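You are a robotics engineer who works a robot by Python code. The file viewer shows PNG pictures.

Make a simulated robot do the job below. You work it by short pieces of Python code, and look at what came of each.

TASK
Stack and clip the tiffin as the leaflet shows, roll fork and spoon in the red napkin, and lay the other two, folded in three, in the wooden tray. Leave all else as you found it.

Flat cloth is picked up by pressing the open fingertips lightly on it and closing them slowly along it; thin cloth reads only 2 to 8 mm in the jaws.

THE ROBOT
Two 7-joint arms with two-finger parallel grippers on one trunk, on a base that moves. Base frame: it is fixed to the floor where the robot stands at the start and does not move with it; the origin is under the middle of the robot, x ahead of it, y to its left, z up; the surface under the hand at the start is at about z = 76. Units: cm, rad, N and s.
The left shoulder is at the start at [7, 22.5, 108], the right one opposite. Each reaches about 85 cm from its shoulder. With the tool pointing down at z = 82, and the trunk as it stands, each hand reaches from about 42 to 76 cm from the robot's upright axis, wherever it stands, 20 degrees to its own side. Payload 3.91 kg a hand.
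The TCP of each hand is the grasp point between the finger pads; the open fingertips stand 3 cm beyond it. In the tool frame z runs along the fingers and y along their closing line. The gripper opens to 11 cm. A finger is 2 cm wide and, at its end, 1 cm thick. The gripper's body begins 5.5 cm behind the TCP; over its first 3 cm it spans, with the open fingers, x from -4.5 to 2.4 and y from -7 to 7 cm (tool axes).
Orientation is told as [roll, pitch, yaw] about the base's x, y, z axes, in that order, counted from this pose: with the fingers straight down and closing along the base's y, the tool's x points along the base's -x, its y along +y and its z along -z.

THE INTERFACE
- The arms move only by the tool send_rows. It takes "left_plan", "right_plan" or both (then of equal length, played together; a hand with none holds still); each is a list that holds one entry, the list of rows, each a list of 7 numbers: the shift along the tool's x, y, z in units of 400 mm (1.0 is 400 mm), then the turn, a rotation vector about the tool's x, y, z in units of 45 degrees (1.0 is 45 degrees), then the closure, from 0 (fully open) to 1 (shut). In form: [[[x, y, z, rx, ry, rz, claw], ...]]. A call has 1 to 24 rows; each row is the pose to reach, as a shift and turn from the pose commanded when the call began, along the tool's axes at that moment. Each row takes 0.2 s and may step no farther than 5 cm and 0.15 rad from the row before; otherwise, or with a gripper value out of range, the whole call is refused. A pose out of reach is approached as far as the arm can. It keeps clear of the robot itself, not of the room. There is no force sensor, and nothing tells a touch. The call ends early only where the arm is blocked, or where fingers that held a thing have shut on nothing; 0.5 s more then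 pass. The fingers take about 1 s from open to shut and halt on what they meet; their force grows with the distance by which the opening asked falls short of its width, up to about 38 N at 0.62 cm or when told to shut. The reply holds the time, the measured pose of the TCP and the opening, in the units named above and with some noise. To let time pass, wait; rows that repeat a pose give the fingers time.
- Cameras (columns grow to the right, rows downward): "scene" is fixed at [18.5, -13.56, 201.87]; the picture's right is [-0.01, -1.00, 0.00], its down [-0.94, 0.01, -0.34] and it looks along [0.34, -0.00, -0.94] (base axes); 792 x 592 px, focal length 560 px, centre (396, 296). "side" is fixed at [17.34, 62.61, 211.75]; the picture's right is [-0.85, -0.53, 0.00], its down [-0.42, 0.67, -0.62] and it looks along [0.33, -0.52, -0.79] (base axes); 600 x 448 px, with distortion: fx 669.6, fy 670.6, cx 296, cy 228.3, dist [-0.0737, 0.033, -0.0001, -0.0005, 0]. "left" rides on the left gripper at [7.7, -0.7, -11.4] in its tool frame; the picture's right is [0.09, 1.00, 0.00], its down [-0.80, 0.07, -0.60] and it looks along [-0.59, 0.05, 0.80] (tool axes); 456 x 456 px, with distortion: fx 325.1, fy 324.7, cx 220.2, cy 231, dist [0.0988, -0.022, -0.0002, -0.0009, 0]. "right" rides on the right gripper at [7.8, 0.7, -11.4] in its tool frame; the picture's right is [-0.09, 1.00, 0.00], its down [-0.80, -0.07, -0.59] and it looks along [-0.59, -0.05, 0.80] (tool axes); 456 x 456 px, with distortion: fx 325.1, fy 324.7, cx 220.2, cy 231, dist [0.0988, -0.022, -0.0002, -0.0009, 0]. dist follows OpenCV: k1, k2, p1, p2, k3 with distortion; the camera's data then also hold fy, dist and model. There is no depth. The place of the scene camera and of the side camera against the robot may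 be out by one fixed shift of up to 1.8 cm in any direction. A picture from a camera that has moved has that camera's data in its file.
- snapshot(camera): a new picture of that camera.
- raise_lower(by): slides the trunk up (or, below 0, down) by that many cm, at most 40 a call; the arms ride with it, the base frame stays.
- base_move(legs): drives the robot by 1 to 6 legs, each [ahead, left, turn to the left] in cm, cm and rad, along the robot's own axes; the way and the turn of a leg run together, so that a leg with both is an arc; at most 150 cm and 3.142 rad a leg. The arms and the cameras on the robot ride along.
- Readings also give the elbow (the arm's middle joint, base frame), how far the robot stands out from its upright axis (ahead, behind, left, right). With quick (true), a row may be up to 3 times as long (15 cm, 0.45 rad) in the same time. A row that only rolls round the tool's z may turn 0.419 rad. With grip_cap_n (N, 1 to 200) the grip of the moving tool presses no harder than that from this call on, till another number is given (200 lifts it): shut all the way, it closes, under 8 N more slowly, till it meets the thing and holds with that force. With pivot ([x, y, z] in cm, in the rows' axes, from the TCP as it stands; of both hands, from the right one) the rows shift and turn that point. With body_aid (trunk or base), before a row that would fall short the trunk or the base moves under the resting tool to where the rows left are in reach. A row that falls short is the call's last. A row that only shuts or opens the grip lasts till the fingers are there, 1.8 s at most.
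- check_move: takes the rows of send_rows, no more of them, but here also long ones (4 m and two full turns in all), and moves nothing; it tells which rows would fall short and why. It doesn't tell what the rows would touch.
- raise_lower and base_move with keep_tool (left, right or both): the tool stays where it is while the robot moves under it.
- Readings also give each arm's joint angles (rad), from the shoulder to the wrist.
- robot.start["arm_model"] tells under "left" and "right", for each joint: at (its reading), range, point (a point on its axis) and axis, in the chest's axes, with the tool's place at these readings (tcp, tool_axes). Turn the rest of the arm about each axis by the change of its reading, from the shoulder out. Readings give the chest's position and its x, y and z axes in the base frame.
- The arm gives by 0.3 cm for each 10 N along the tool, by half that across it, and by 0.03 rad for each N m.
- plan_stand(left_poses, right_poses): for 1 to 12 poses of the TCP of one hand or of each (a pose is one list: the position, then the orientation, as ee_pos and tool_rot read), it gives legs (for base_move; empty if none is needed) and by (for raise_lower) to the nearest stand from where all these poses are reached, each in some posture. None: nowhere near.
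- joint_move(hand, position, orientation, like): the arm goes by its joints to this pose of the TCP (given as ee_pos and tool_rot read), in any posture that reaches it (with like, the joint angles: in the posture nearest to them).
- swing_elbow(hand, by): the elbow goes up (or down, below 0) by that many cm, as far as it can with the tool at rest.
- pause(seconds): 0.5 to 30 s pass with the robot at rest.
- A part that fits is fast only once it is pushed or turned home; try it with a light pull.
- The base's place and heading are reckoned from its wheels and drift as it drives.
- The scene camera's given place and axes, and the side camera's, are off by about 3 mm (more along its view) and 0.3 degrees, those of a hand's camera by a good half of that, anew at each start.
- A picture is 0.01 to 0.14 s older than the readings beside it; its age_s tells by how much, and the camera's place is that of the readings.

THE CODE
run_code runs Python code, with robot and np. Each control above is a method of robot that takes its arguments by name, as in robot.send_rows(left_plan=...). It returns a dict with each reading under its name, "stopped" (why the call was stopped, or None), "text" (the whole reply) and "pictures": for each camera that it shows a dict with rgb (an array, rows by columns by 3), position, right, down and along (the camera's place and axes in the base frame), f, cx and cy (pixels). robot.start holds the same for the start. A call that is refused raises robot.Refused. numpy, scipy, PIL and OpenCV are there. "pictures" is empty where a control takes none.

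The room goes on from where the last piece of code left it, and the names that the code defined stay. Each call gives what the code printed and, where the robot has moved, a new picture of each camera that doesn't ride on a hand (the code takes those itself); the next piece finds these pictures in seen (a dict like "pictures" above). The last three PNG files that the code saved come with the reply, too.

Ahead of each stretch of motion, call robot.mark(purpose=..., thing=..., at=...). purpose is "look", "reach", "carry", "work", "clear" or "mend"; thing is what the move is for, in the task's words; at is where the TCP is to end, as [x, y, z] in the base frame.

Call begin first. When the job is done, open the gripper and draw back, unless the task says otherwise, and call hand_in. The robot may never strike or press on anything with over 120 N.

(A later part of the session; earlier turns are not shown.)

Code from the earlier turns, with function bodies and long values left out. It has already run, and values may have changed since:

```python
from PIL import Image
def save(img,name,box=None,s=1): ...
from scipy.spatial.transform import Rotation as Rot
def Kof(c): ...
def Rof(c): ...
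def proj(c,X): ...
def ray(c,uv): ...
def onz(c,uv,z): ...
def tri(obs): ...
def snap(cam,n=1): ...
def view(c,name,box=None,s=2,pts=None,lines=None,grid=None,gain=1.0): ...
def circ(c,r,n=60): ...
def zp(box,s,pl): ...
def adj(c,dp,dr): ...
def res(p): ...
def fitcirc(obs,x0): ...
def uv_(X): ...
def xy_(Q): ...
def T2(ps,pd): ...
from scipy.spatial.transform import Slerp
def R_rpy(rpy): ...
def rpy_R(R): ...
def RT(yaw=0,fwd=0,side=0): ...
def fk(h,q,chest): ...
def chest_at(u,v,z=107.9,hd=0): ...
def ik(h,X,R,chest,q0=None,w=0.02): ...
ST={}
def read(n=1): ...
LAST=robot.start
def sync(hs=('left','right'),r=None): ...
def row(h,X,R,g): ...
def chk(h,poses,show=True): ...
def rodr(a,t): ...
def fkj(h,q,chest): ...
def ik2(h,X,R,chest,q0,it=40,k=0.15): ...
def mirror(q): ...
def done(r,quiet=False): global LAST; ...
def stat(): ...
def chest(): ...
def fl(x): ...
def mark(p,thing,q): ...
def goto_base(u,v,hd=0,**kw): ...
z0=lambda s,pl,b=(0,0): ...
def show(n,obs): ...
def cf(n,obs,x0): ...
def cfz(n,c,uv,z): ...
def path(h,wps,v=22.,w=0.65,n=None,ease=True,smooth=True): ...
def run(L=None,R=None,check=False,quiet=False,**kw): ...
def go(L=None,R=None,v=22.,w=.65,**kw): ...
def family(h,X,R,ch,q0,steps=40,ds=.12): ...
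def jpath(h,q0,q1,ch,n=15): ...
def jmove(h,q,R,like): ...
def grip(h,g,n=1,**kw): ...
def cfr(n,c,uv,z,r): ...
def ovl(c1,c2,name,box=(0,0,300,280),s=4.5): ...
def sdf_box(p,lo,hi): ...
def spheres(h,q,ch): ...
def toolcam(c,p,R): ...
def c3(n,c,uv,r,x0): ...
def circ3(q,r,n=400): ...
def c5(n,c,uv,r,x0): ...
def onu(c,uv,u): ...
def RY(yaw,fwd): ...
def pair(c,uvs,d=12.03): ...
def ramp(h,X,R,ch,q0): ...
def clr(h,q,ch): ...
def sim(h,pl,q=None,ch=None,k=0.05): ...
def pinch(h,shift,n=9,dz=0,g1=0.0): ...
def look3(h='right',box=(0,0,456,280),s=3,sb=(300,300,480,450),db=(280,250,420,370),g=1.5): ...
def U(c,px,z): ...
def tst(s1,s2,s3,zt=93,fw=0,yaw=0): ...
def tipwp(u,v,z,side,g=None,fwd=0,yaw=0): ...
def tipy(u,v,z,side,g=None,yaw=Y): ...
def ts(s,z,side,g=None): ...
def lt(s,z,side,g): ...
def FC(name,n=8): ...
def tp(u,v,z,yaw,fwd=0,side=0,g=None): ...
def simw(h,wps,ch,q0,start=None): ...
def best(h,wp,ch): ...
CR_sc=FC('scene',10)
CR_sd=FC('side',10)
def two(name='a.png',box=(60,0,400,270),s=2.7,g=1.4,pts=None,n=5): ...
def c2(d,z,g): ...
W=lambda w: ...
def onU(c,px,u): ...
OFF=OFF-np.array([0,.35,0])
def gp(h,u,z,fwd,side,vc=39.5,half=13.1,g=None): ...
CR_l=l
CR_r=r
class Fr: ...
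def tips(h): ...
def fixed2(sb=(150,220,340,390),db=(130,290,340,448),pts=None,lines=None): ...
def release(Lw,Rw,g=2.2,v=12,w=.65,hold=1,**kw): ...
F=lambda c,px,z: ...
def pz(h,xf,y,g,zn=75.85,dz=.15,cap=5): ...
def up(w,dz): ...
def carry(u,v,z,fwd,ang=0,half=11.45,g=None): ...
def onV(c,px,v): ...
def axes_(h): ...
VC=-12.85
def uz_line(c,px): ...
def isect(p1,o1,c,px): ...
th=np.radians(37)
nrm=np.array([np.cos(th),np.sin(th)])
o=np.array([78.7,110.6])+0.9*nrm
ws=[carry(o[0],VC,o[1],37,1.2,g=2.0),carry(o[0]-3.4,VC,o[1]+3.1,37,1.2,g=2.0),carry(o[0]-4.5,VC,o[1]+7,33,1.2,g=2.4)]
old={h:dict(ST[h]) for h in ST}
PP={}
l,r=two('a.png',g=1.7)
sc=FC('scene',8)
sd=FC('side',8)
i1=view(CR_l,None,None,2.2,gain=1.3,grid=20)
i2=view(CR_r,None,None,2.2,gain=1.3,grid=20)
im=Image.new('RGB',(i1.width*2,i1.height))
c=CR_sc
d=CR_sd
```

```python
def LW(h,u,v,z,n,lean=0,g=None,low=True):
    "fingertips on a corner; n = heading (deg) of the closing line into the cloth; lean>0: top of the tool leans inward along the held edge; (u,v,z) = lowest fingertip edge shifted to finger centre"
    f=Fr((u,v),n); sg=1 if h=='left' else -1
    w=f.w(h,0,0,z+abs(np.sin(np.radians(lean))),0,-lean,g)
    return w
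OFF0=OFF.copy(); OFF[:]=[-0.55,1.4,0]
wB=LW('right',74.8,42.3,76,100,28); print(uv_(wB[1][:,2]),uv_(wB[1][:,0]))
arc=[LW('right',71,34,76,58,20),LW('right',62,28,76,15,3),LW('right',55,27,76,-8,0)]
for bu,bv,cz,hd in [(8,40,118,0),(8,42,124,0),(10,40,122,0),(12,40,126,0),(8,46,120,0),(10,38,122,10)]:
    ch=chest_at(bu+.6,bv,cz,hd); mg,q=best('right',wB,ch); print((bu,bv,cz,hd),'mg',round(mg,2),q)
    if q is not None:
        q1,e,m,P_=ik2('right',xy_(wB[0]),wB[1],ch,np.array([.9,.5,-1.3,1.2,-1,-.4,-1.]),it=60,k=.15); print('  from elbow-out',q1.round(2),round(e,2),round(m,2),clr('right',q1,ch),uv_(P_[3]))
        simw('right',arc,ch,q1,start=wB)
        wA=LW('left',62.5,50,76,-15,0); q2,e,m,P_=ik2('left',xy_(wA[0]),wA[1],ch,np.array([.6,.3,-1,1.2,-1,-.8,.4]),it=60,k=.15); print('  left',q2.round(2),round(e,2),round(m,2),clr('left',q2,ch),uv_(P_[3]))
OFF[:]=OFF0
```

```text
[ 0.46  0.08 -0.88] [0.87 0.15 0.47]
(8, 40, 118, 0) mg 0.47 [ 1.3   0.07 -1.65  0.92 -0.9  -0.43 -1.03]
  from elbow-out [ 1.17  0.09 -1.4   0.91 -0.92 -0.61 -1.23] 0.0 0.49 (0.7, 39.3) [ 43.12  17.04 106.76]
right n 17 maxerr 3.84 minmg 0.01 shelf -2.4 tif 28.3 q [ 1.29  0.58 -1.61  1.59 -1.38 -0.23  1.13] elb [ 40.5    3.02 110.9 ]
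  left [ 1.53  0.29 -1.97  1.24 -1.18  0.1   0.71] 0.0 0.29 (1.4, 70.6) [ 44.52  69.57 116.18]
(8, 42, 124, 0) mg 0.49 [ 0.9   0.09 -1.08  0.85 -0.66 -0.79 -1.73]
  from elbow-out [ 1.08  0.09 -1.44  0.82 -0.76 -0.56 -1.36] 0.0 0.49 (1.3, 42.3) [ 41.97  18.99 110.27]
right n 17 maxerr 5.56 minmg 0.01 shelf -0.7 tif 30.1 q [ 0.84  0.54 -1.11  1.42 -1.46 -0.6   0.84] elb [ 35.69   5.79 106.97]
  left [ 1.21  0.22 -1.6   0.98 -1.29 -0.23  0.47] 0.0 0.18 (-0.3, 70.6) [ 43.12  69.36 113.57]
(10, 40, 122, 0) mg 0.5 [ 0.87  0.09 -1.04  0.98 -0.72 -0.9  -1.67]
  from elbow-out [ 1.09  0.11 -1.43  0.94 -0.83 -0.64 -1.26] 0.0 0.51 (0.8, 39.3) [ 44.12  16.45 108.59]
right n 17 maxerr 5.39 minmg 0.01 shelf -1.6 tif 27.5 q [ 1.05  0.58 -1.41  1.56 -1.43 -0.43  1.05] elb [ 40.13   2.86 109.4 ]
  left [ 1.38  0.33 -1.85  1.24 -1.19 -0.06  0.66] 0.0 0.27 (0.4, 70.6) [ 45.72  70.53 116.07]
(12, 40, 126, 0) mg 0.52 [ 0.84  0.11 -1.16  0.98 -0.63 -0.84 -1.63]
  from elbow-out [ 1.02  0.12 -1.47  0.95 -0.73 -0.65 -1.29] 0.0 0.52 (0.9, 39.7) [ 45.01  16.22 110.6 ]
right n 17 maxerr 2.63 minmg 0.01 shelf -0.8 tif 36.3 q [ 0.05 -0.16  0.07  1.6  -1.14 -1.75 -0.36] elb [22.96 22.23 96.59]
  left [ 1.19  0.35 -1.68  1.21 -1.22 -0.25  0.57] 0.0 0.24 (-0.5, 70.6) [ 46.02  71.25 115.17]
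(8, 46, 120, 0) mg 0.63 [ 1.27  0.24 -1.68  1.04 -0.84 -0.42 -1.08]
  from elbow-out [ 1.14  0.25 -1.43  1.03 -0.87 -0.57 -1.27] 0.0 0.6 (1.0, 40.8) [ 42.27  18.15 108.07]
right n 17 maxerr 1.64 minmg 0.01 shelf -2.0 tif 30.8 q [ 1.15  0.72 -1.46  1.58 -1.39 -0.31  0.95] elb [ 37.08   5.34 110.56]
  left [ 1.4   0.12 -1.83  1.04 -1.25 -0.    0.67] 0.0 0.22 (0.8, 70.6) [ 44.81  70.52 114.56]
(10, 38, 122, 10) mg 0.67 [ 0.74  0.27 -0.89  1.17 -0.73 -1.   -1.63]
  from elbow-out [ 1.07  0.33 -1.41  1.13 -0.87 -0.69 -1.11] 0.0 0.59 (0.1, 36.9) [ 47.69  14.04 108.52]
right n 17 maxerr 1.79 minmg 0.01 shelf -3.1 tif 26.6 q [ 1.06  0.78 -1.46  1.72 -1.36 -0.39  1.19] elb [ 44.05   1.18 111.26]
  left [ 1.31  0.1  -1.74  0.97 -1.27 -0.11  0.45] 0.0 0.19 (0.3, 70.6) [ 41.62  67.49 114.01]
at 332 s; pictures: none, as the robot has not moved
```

```python
OFF[:]=[-0.55,1.4,0]
wB=LW('right',74.8,42.3,76,100,40)
arc=[LW('right',68,38,76,92,30),LW('right',61,34,76,80,16),LW('right',55,31,76,65,0),LW('right',52,27,80,10,0)]
for bu,bv,cz,hd in [(8,44,128,0),(8,44,133,0),(8,46,136,0),(9,42,131,0),(6,46,130,0),(10,42,136,0)]:
    ch=chest_at(bu+.6,bv,cz,hd)
    q1,e,m,P_=ik2('right',xy_(wB[0]),wB[1],ch,np.array([.9,.5,-1.3,1.2,-1,-.4,-1.]),it=60,k=.15); print((bu,bv,cz,hd),q1.round(2),round(e,2),round(m,2),clr('right',q1,ch),uv_(P_[3]),uv_(P_[4]),uv_(P_[5]))
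    simw('right',arc,ch,q1,start=wB)
    for wA in (LW('left',50,47,76,-60,0),LW('left',55,50,76,-20,0)):
        q2,e,m,P_=ik2('left',xy_(wA[0]),wA[1],ch,np.array([.6,.3,-1,1.2,-1,-.8,.4]),it=60,k=.15); print('  left',q2.round(2),round(e,2),round(m,2),clr('left',q2,ch),uv_(P_[3]))
OFF[:]=OFF0
```

```text
(8, 44, 128, 0) [ 0.97  0.22 -1.58  0.97 -0.33 -0.6  -1.47] 0.0 0.62 (7.4, 41.2) [ 39.78  17.15 111.27] [58.02 35.06 98.52] [60.88 39.85 93.5 ]
right n 16 maxerr 0.00 minmg 0.03 shelf 5.9 tif 31.8 q [ 0.88  0.68 -1.24  1.58 -1.43 -0.52  0.6 ] elb [ 34.69   4.38 113.05]
  left [ 1.19  0.25 -1.83  1.41 -1.16 -0.31  0.09] 0.0 0.3 (11.2, 65.8) [ 42.5   72.36 116.49]
  left [ 1.11  0.29 -1.64  1.24 -1.22 -0.35  0.55] 0.0 0.24 (6.3, 69.8) [ 41.46  73.48 114.8 ]
(8, 44, 133, 0) [ 0.89  0.1  -1.6   0.72 -0.22 -0.49 -1.54] 0.0 0.5 (7.9, 45.8) [ 38.73  20.71 114.3 ] [57.38 35.66 98.65] [60.88 39.85 93.5 ]
right n 16 maxerr 0.00 minmg 0.03 shelf 6.8 tif 35.1 q [ 0.55  0.53 -0.84  1.41 -1.44 -0.81  0.32] elb [ 30.3    7.68 111.16]
  left [ 0.92  0.24 -1.57  1.22 -1.17 -0.53 -0.18] 0.0 0.29 (10.5, 65.8) [ 38.86  71.97 115.06]
  left [ 0.8   0.24 -1.25  1.04 -1.21 -0.67  0.2 ] 0.0 0.25 (6.0, 69.8) [ 37.13  71.88 112.97]
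(8, 46, 136, 0) [ 0.85  0.05 -1.61  0.56 -0.17 -0.39 -1.59] 0.0 0.45 (8.2, 49.7) [ 37.84  24.12 116.21] [56.94 36.29 98.8 ] [60.88 39.85 93.5 ]
right n 16 maxerr 0.00 minmg 0.13 shelf 7.4 tif 38.5 q [ 0.43  0.51 -0.71  1.34 -1.33 -0.89  0.1 ] elb [ 28.01  10.09 112.52]
  left [ 0.81  0.15 -1.46  1.05 -1.12 -0.62 -0.34] 0.0 0.35 (10.5, 65.8) [ 37.11  71.28 115.45]
  left [ 0.73  0.14 -1.16  0.88 -1.1  -0.75  0.03] 0.0 0.36 (6.6, 69.8) [ 35.99  70.94 114.28]
(9, 42, 131, 0) [ 0.92  0.12 -1.61  0.84 -0.26 -0.58 -1.49] 0.0 0.53 (7.6, 42.5) [ 40.15  17.95 112.9 ] [57.85 35.17 98.52] [60.88 39.85 93.5 ]
right n 16 maxerr 0.35 minmg 0.01 shelf 6.2 tif 31.8 q [ 0.68  0.57 -1.04  1.51 -1.46 -0.7   0.51] elb [ 33.54   4.86 111.47]
  left [ 1.02  0.33 -1.69  1.38 -1.17 -0.45 -0.05] 0.0 0.3 (10.6, 65.8) [ 40.98  72.43 115.65]
  left [ 0.92  0.34 -1.44  1.21 -1.23 -0.52  0.39] 0.0 0.24 (5.9, 69.8) [ 39.55  72.96 113.8 ]
(6, 46, 130, 0) [ 0.95  0.17 -1.57  0.8  -0.3  -0.49 -1.53] 0.0 0.57 (7.9, 45.2) [ 37.66  20.59 112.77] [57.41 35.66 98.67] [60.88 39.85 93.5 ]
right n 16 maxerr 0.00 minmg 0.04 shelf 6.5 tif 35.0 q [ 0.76  0.64 -1.07  1.44 -1.43 -0.6   0.42] elb [ 31.37   7.16 112.7 ]
  left [ 1.06  0.17 -1.67  1.2  -1.2  -0.4  -0.07] 0.0 0.27 (10.9, 65.8) [ 39.3   71.83 115.21]
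  left [ 0.92  0.17 -1.32  0.99 -1.27 -0.58  0.29] 0.0 0.19 (5.9, 69.8) [ 37.42  71.98 112.33]
(10, 42, 136, 0) [ 0.83  0.01 -1.63  0.6  -0.15 -0.47 -1.56] 0.0 0.41 (8.0, 47.0) [ 39.46  21.52 115.87] [57.25 35.78 98.65] [60.88 39.85 93.5 ]
right n 16 maxerr 0.00 minmg 0.08 shelf 7.4 tif 36.9 q [ 0.29  0.35 -0.52  1.38 -1.39 -1.11  0.06] elb [ 27.23  10.22 109.36]
  left [ 0.79  0.31 -1.5   1.24 -1.11 -0.62 -0.29] 0.0 0.36 (10.4, 65.8) [ 38.31  71.79 115.67]
  left [ 0.71  0.29 -1.22  1.07 -1.13 -0.7   0.12] 0.0 0.34 (6.3, 69.8) [ 36.98  71.55 114.3 ]
at 332 s; pictures: none, as the robot has not moved
```

```python
Rw=[carry(66,VC,118,33,1.2,g=3.0)[1],LW('right',63,-20,111,45,18,3.6),LW('right',63,-17,99,100,36,3.6)]
Lw=[carry(66,VC,118,33,1.2,g=3.0)[0],Fr((60,2),-10).w('left',0,0,110,22,0,3.6),Fr((55,4),-30).w('left',0,0,97,0,0,3.6)]
simw('right',Rw,chest(),LAST['right_joint angles']); simw('left',Lw,chest(),LAST['left_joint angles'])
rr=go(Lw,Rw,check=True)
```

```text
right n 18 maxerr 0.00 minmg 0.11 shelf 9.9 tif 10.6 q [ 1.74  0.24 -2.34  1.78 -0.63 -0.58 -0.32] elb [ 45.65 -41.18 144.11]
left n 10 maxerr 0.00 minmg 0.07 shelf 8.8 tif 28.9 q [ 1.52  0.65 -1.97  1.69 -1.15 -0.09  0.51] elb [ 41.53  26.24 138.28]
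18 rows: every row is in reach
at 332 s; pictures: scene, side
```

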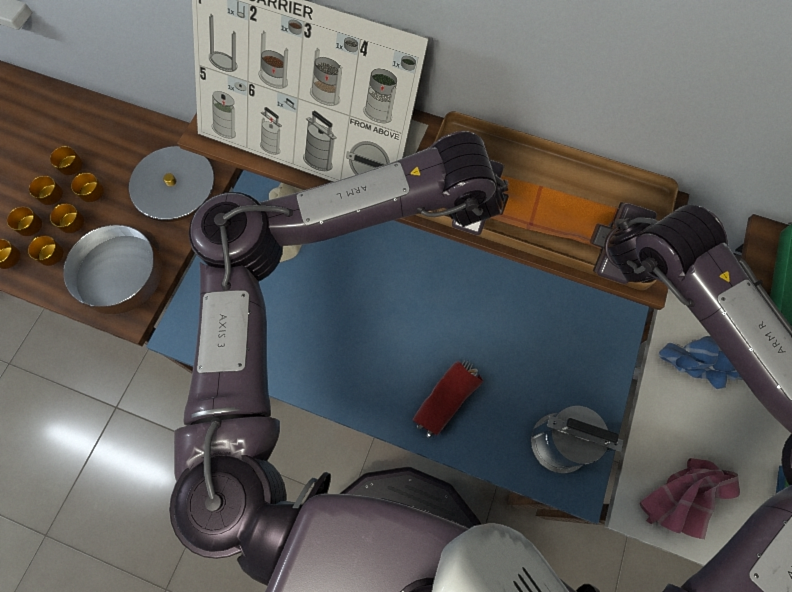

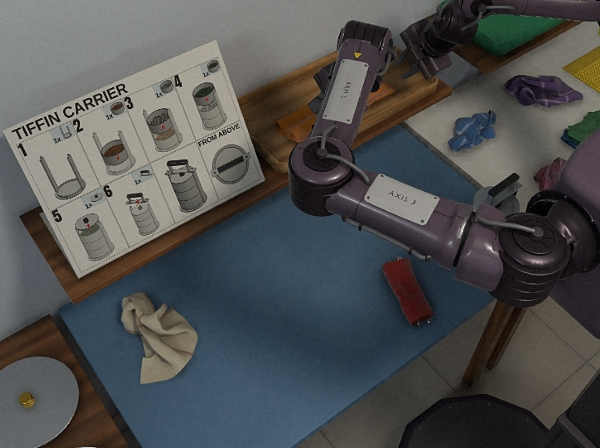

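```python
def via(h,pts,end,fracs):
    "fingertip waypoints with the turn spread evenly up to the end pose"
    sl=Slerp([0,1],Rot.from_matrix([ST[h]['R'],end[1]])); out=[]
    for p,f in zip(pts,fracs):
        R=sl(f).as_matrix(); out.append((np.array(p,float)-3*uv_(R[:,2]),R,end[2]))
    return out+[end]
Rw=via('right',[(66,-22.5,117.5),(63.5,-20,109)],LW('right',63,-17,99,100,36,3.6),[.3,.62])
Lw=via('left',[(65,0,117),(59,2,108)],Fr((55,4),-30).w('left',0,0,97,0,0,3.6),[.25,.6])
simw('right',Rw,chest(),LAST['right_joint angles']); simw('left',Lw,chest(),LAST['left_joint angles'])
rr=go(Lw,Rw,w=.72,check=True)
if 'every row is in reach' in rr['text']:
    mark('clear','orange napkin',Rw[-1][0])
    go(Lw,Rw,w=.72)
    sc=FC('scene',8); sd=FC('side',8); view(sc,'c.png',(400,90,700,310),5,gain=1.3,grid=10); view(sd,'b.png',(230,20,460,190),6,gain=1.4,grid=10)
```

```text
right n 15 maxerr 0.00 minmg 0.19 shelf 9.9 tif 10.6 q [ 1.61  0.37 -2.17  1.77 -0.71 -0.66 -0.48] elb [ 44.99 -44.53 140.38]
left n 9 maxerr 0.00 minmg 0.07 shelf 8.7 tif 28.9 q [ 1.53  0.64 -1.98  1.69 -1.14 -0.09  0.52] elb [ 41.61  26.15 138.52]
13 rows: every row is in reach
left uv [ 55.1    3.84 100.01] z [-0.  0. -1.] x [0.5  0.87 0.  ] open 3.53 q [ 1.52  0.64 -1.98  1.68 -1.14 -0.09  0.52] elb [ 41.14  25.9  138.8 ]
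right uv [ 61.3  -17.42 101.93] z [ 0.58  0.1  -0.81] x [0.8  0.14 0.59] open 3.56 q [ 1.59  0.37 -2.16  1.77 -0.71 -0.67 -0.49] elb [ 44.56 -44.79 140.4 ]
base [  8.83 -12.92] hd -0.2 chest z 140.84 t 335.2
 err left [ 0.1  -0.16  0.01] [0.06 0.1  0.27]
 err right [ 0.04 -0.11 -0.08] [-0.    0.02 -0.16]
at 335 s; pictures: scene, side, c.png, b.png
```

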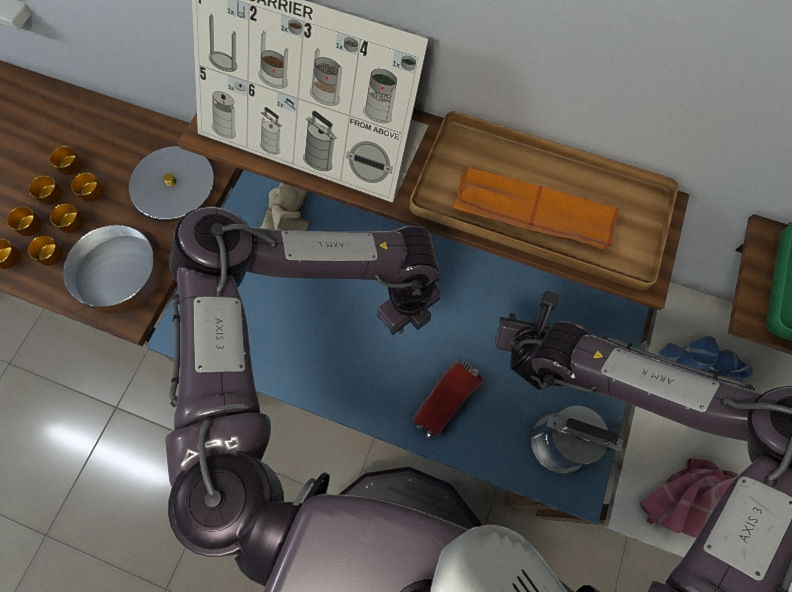

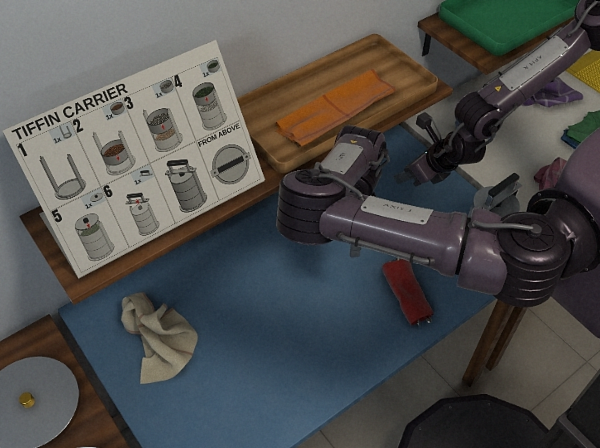

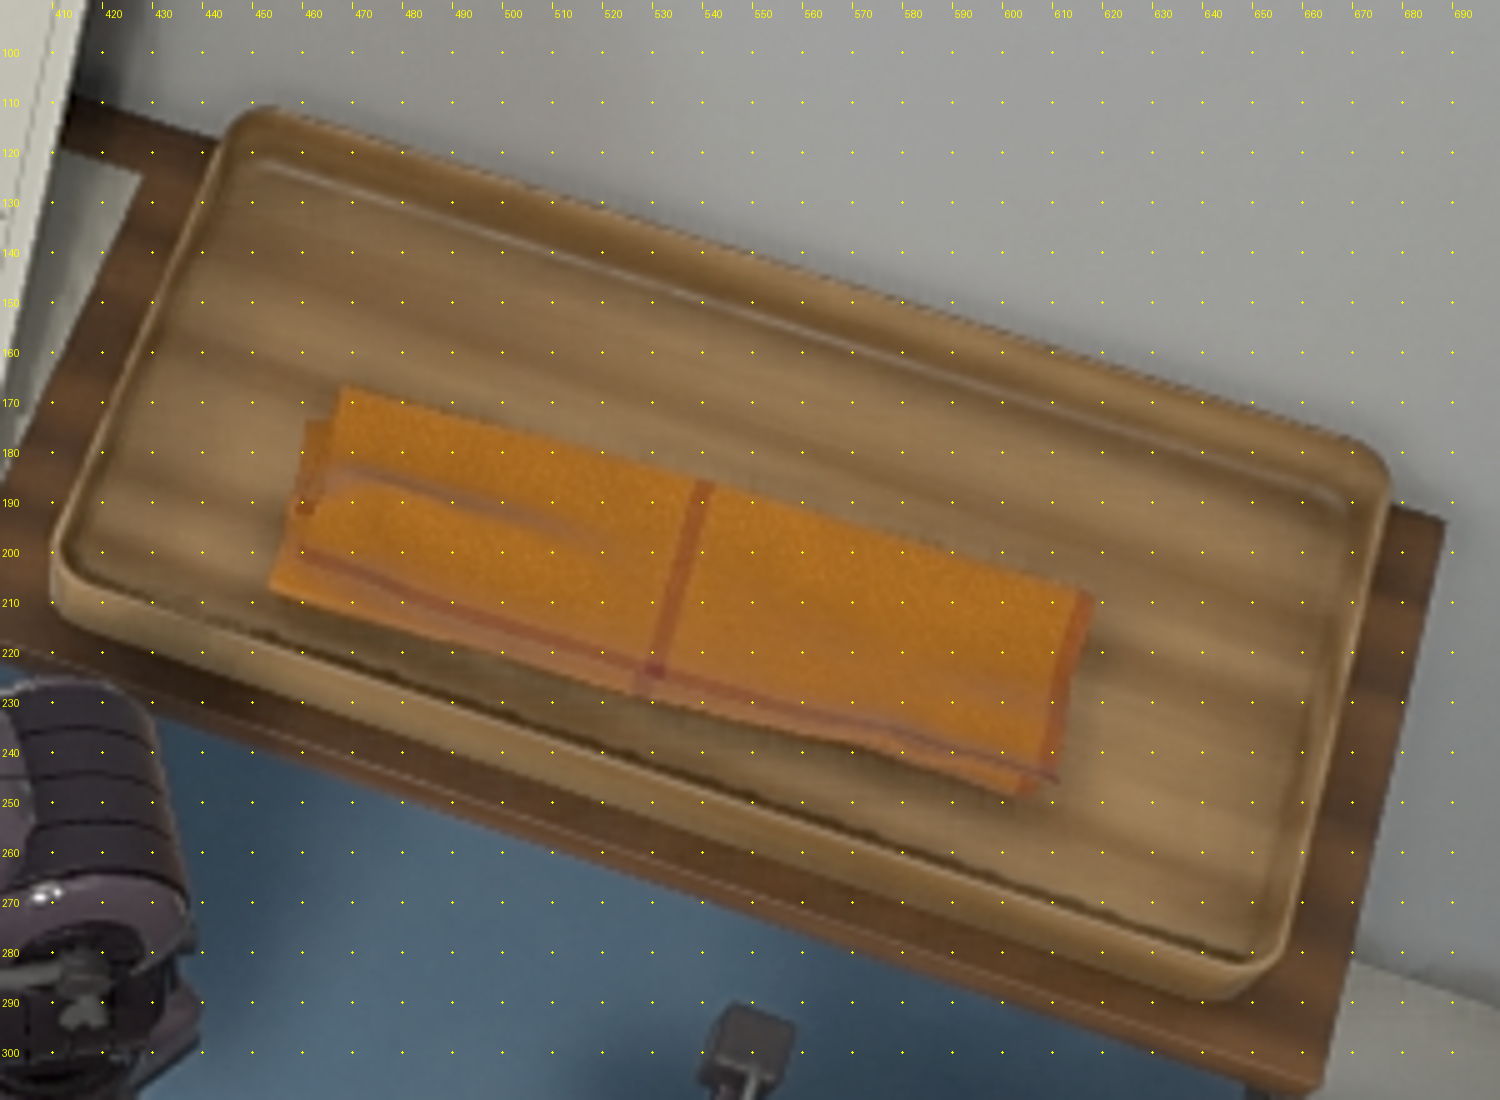

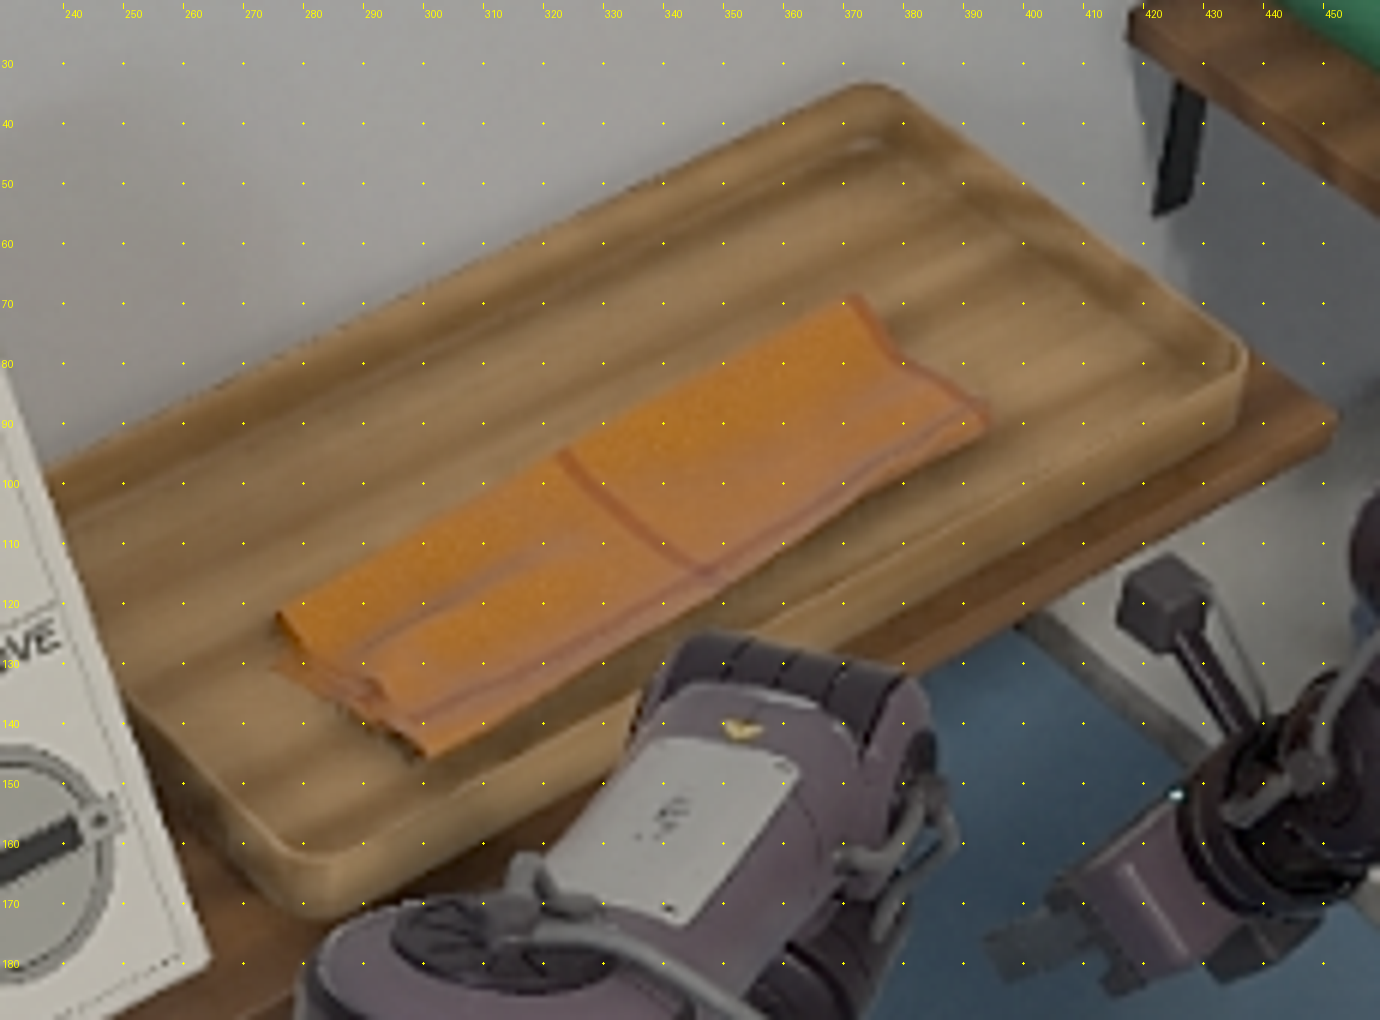

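```python
OR_sc,OR_sd=sc,sd
mark('reach','cream napkin',[61,39,96])
goto_base(7.5,43.0,0)
done(robot.raise_lower(by=-6)); sync()
l,r=two('a.png',box=(0,0,456,280),s=2.1)
OFF[:]=[-0.55,1.4,0]; sc=FC('scene',8); sd=FC('side',8)
```

```text
left uv [ 53.41  61.78 100.08] z [-0.  0. -1.] x [0.49 0.87 0.  ] open 3.53 q [ 1.52  0.64 -1.98  1.69 -1.14 -0.09  0.52] elb [ 39.1   83.84 138.8 ]
right uv [ 59.93  40.56 101.92] z [ 0.58  0.11 -0.81] x [0.8  0.15 0.59] open 3.56 q [ 1.59  0.37 -2.16  1.77 -0.71 -0.67 -0.49] elb [ 43.5  13.1 140.4]
base [ 7.49 44.2 ] hd 0.7 chest z 140.84 t 338.9
left uv [53.42 61.89 94.18] z [ 0.  0. -1.] x [0.48 0.88 0.  ] open 3.53 q [ 1.51  0.64 -1.97  1.68 -1.14 -0.1   0.51] elb [ 39.1   83.84 132.8 ]
right uv [59.94 40.69 95.99] z [ 0.58  0.11 -0.81] x [0.8  0.15 0.59] open 3.56 q [ 1.59  0.37 -2.16  1.76 -0.71 -0.67 -0.49] elb [ 43.41  13.06 134.4 ]
base [ 7.49 44.22] hd 0.7 chest z 134.95 t 340.2
at 340 s; pictures: scene, side, a.png
```

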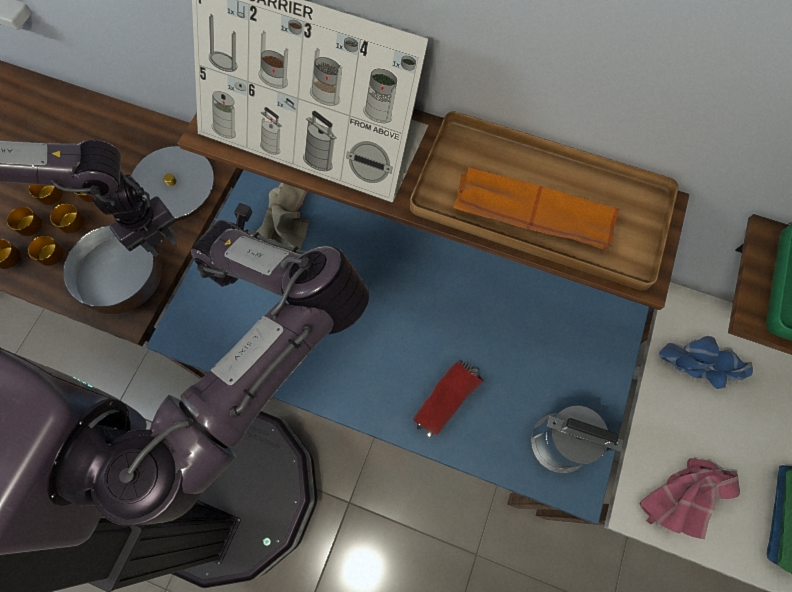

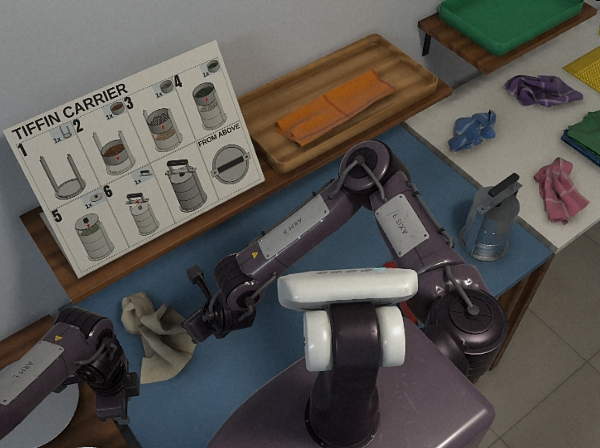

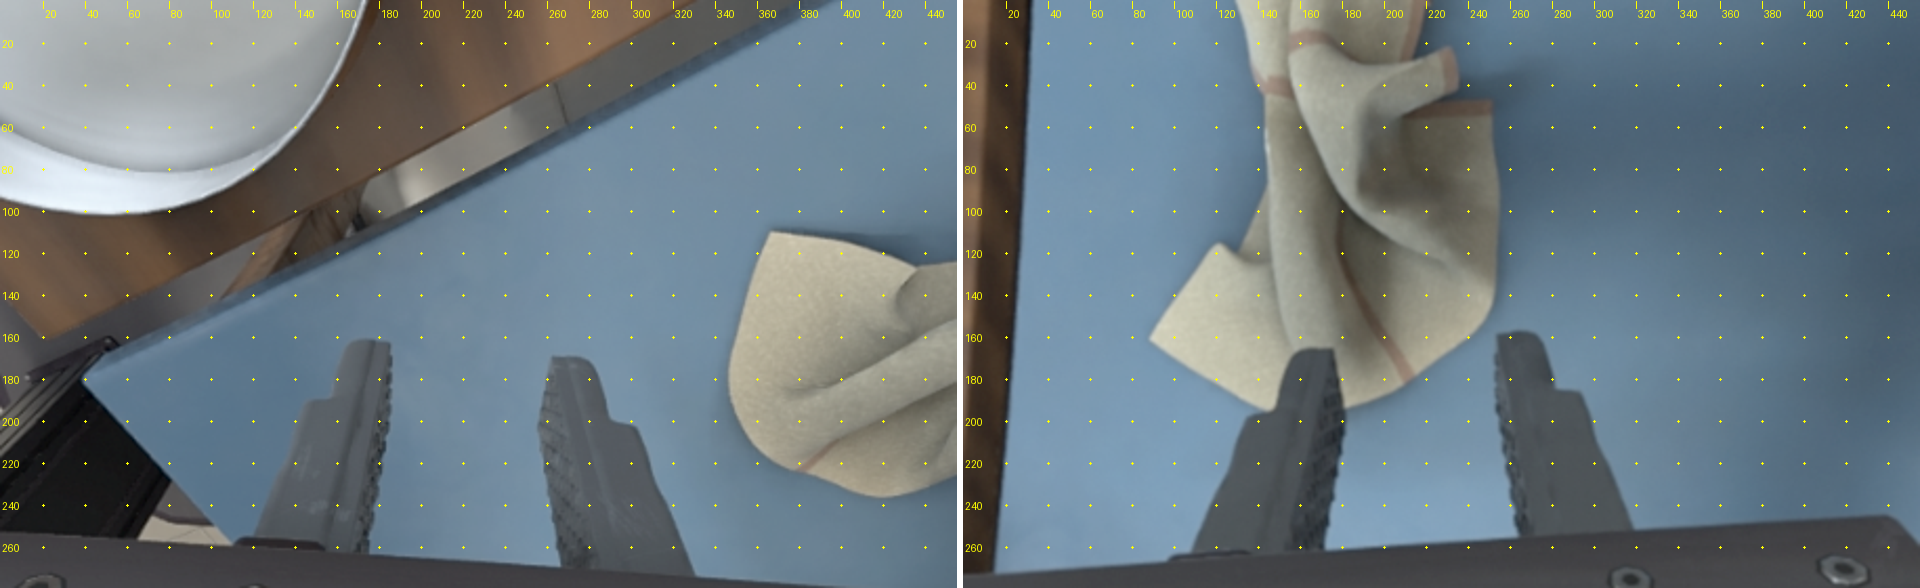

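```python
print('A L',U(l,(366.5,109),76.1),'A R',U(r,(88,160),76.1),'A side cam',U(sd,(139.5,383.3),76.1))
print('B R',U(r,(251.5,47),76.2),'B side cam',U(sd,(172.5,307.3),76.2))
print('table corner',U(l,(38,180),76))
for nm,p in [('B edge',(253,75)),('B edge',(254,100)),('B side',(212,48))]: print(nm,U(r,p,76.2).round(1))
view(r,'a.png',(120,0,300,160),8,gain=1.3,grid=10)
```

```text
A L [[64.64 55.96 76.1 ]] A R [[64.88 56.17 76.1 ]] A side cam [[64.52 55.67 76.1 ]]
B R [[77.74 40.61 76.2 ]] B side cam [[76.9  39.88 76.2 ]]
table corner [[33.79 62.08 76.  ]]
B edge [[75.1 40.1 76.2]]
B edge [[72.7 39.7 76.2]]
B side [[77.3 44.5 76.2]]
at 340 s; pictures: a.png
```

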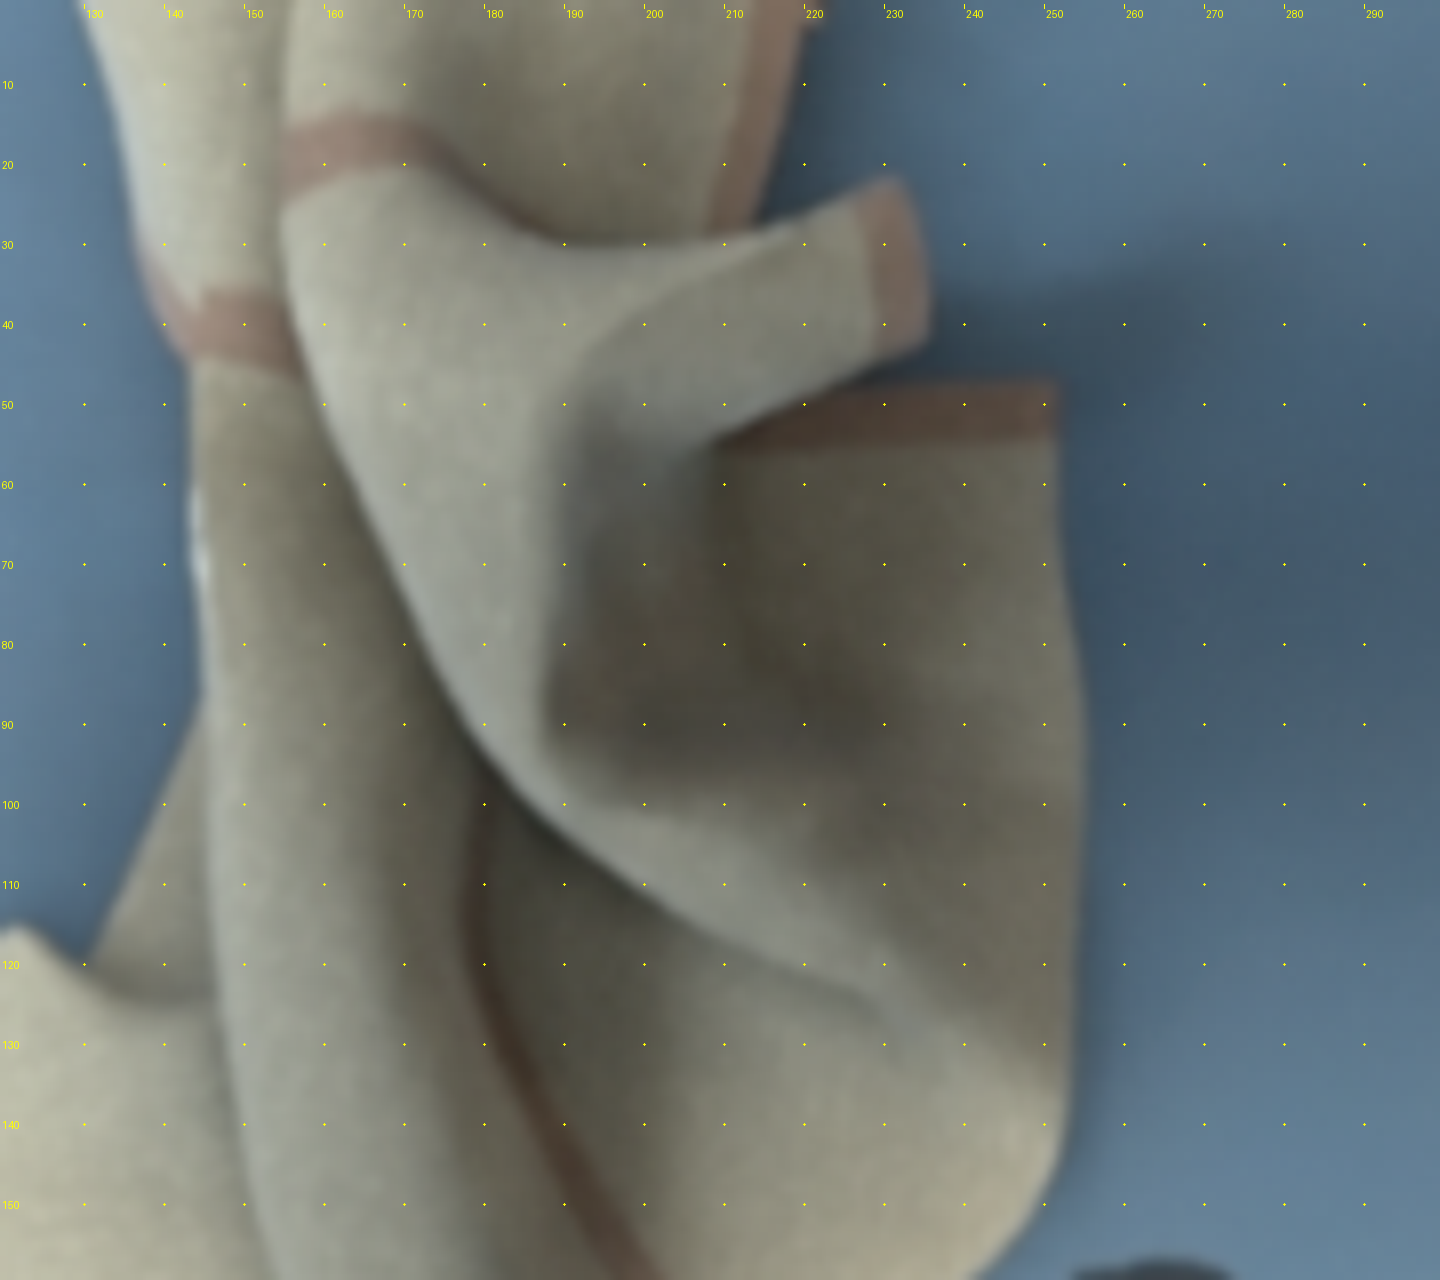

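```python
OFF[:]=[-0.2,1.8,0]
B=np.array([77.7,40.6]); nB=np.array([np.cos(np.radians(97)),np.sin(np.radians(97))]); tB=np.array([-nB[1],nB[0]])
pc=B+1.75*nB+1.25*tB; print(pc)
w0=LW('right',pc[0],pc[1],75.87,97,36,1.0); wa=(w0[0]-4*uv_(w0[1][:,2]),w0[1],1.0)
drag=[LW('right',72.5,36.7,75.87,85,35,1.0),LW('right',64,32,75.87,65,24,1.0),LW('right',56,30,75.9,45,8,1.0),LW('right',51,29.5,75.9,30,0,1.0)]
simw('right',[wa,w0]+drag,chest(),LAST['right_joint angles'])
rr=go(None,[wa,w0]+drag,check=True)
if 'every row is in reach' in rr['text']:
    mark('reach','cream napkin',w0[0])
    a=path('right',[wa,w0],v=16); run(None,a)
    r=snap('right',5); view(r,'a.png',(60,0,400,270),4,gain=1.5,grid=20)
```

```text
[76.25 42.18]
right n 17 maxerr 0.11 minmg 0.09 shelf 2.7 tif 37.9 q [ 0.94  0.55 -1.65  1.32 -1.02 -0.4   0.17] elb [ 36.66   8.69 119.27]
17 rows: every row is in reach
left uv [53.26 62.05 94.1 ] z [ 0.  0. -1.] x [0.48 0.88 0.  ] open 3.53 q [ 1.51  0.64 -1.97  1.68 -1.14 -0.1   0.51] elb [ 39.1   83.84 132.7 ]
right uv [74.82 42.25 79.11] z [ 0.59  0.07 -0.8 ] x [0.8 0.1 0.6] open 1.07 q [ 0.8  -0.14 -1.    0.29 -0.11 -0.43 -2.18] elb [ 36.6   28.23 115.2 ]
base [ 7.49 44.22] hd 0.7 chest z 134.9 t 344.0
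 err right [0.32 0.28 0.23] [-0.02 -0.62  0.08]
at 344 s; pictures: scene, side, a.png
```

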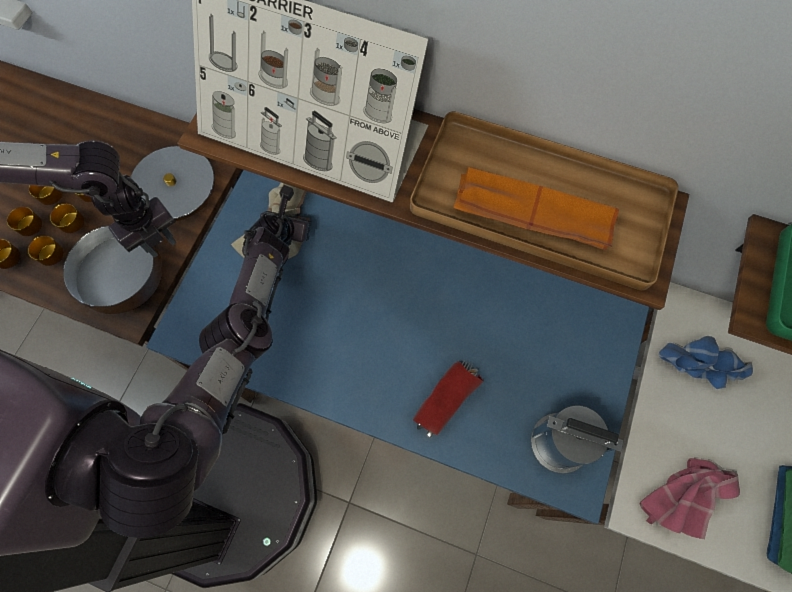

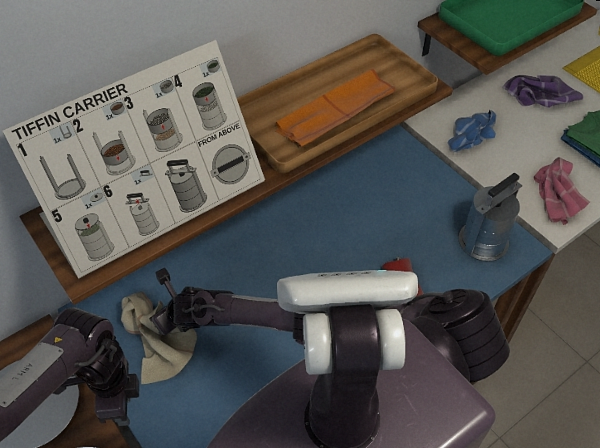

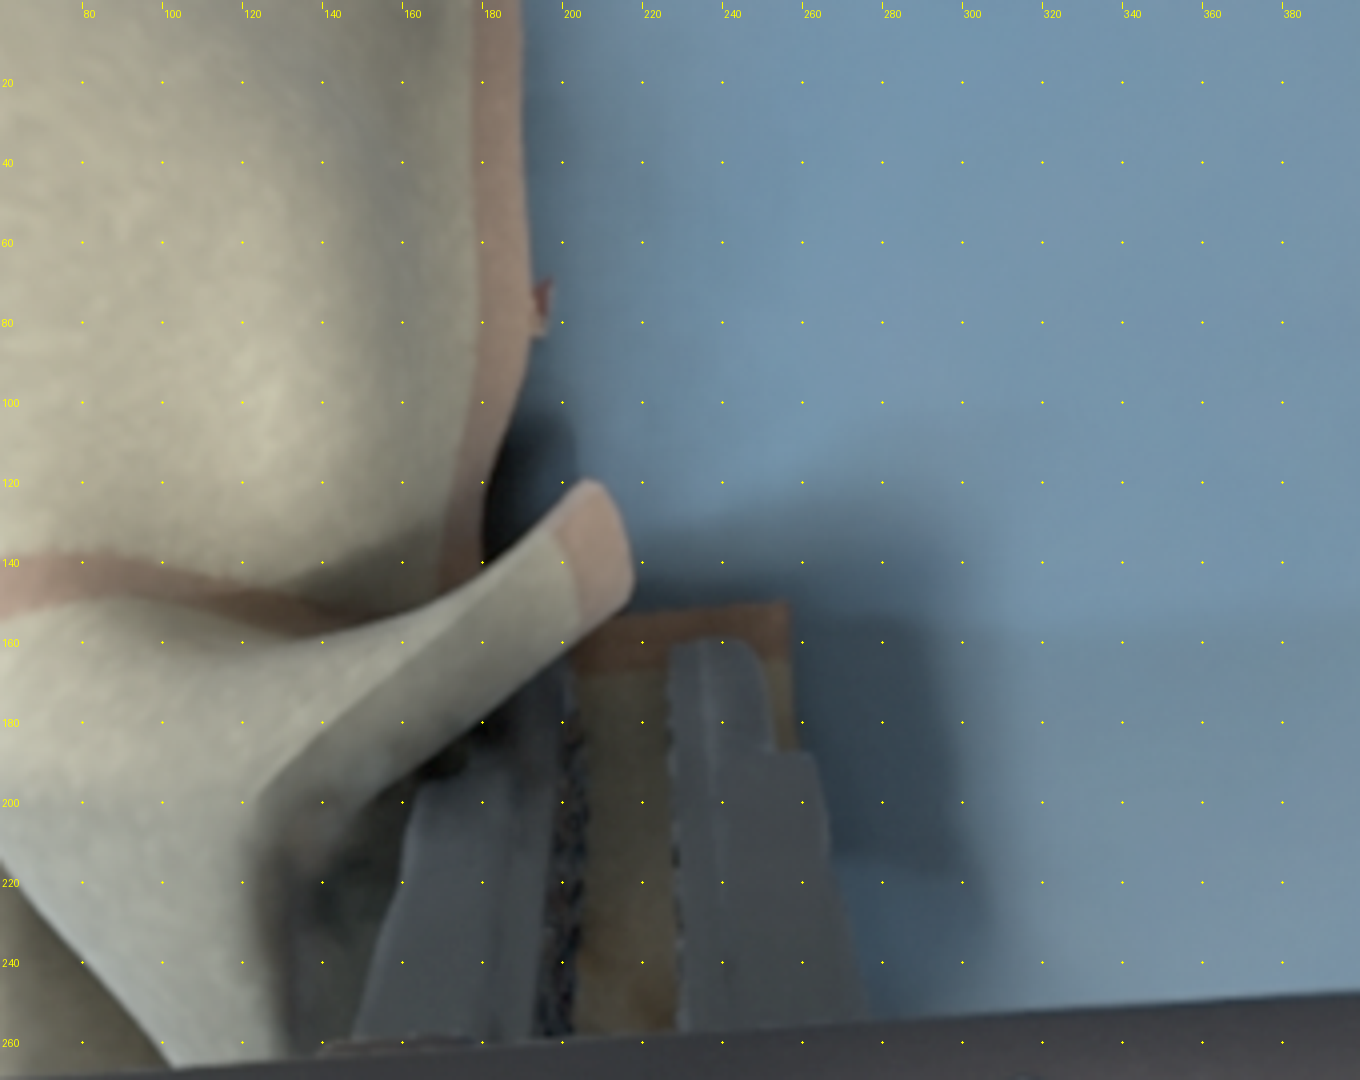

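```python
simw('right',drag,chest(),LAST['right_joint angles'])
rr=go(None,drag,v=14,check=True)
if 'every row is in reach' in rr['text']:
    mark('work','cream napkin',drag[-1][0])
    go(None,drag,v=14)
    l,r=two('a.png',box=(0,0,456,280),s=2.1); sc,sd=fixed2((200,200,400,380),(110,270,310,448))
```

```text
right n 12 maxerr 0.00 minmg 0.38 shelf 8.5 tif 43.0 q [-0.    0.03 -0.17  1.44 -0.24 -1.42 -1.68] elb [ 16.69  21.8  105.01]
13 rows: every row is in reach
left uv [53.39 61.96 94.05] z [-0.  0. -1.] x [0.48 0.88 0.  ] open 3.53 q [ 1.51  0.64 -1.97  1.68 -1.14 -0.09  0.51] elb [ 39.14  83.74 132.6 ]
right uv [51.17 29.62 79.13] z [ 0.01  0.   -1.  ] x [ 0.5  -0.87  0.  ] open 1.06 q [-0.01  0.03 -0.18  1.46 -0.19 -1.43 -1.71] elb [ 16.33  21.61 104.8 ]
base [ 7.49 44.22] hd 0.7 chest z 134.82 t 347.1
 err right [0.17 0.12 0.23] [ 0.04 -0.31 -0.06]
at 347 s; pictures: scene, side, a.png, b.png, c.png
```

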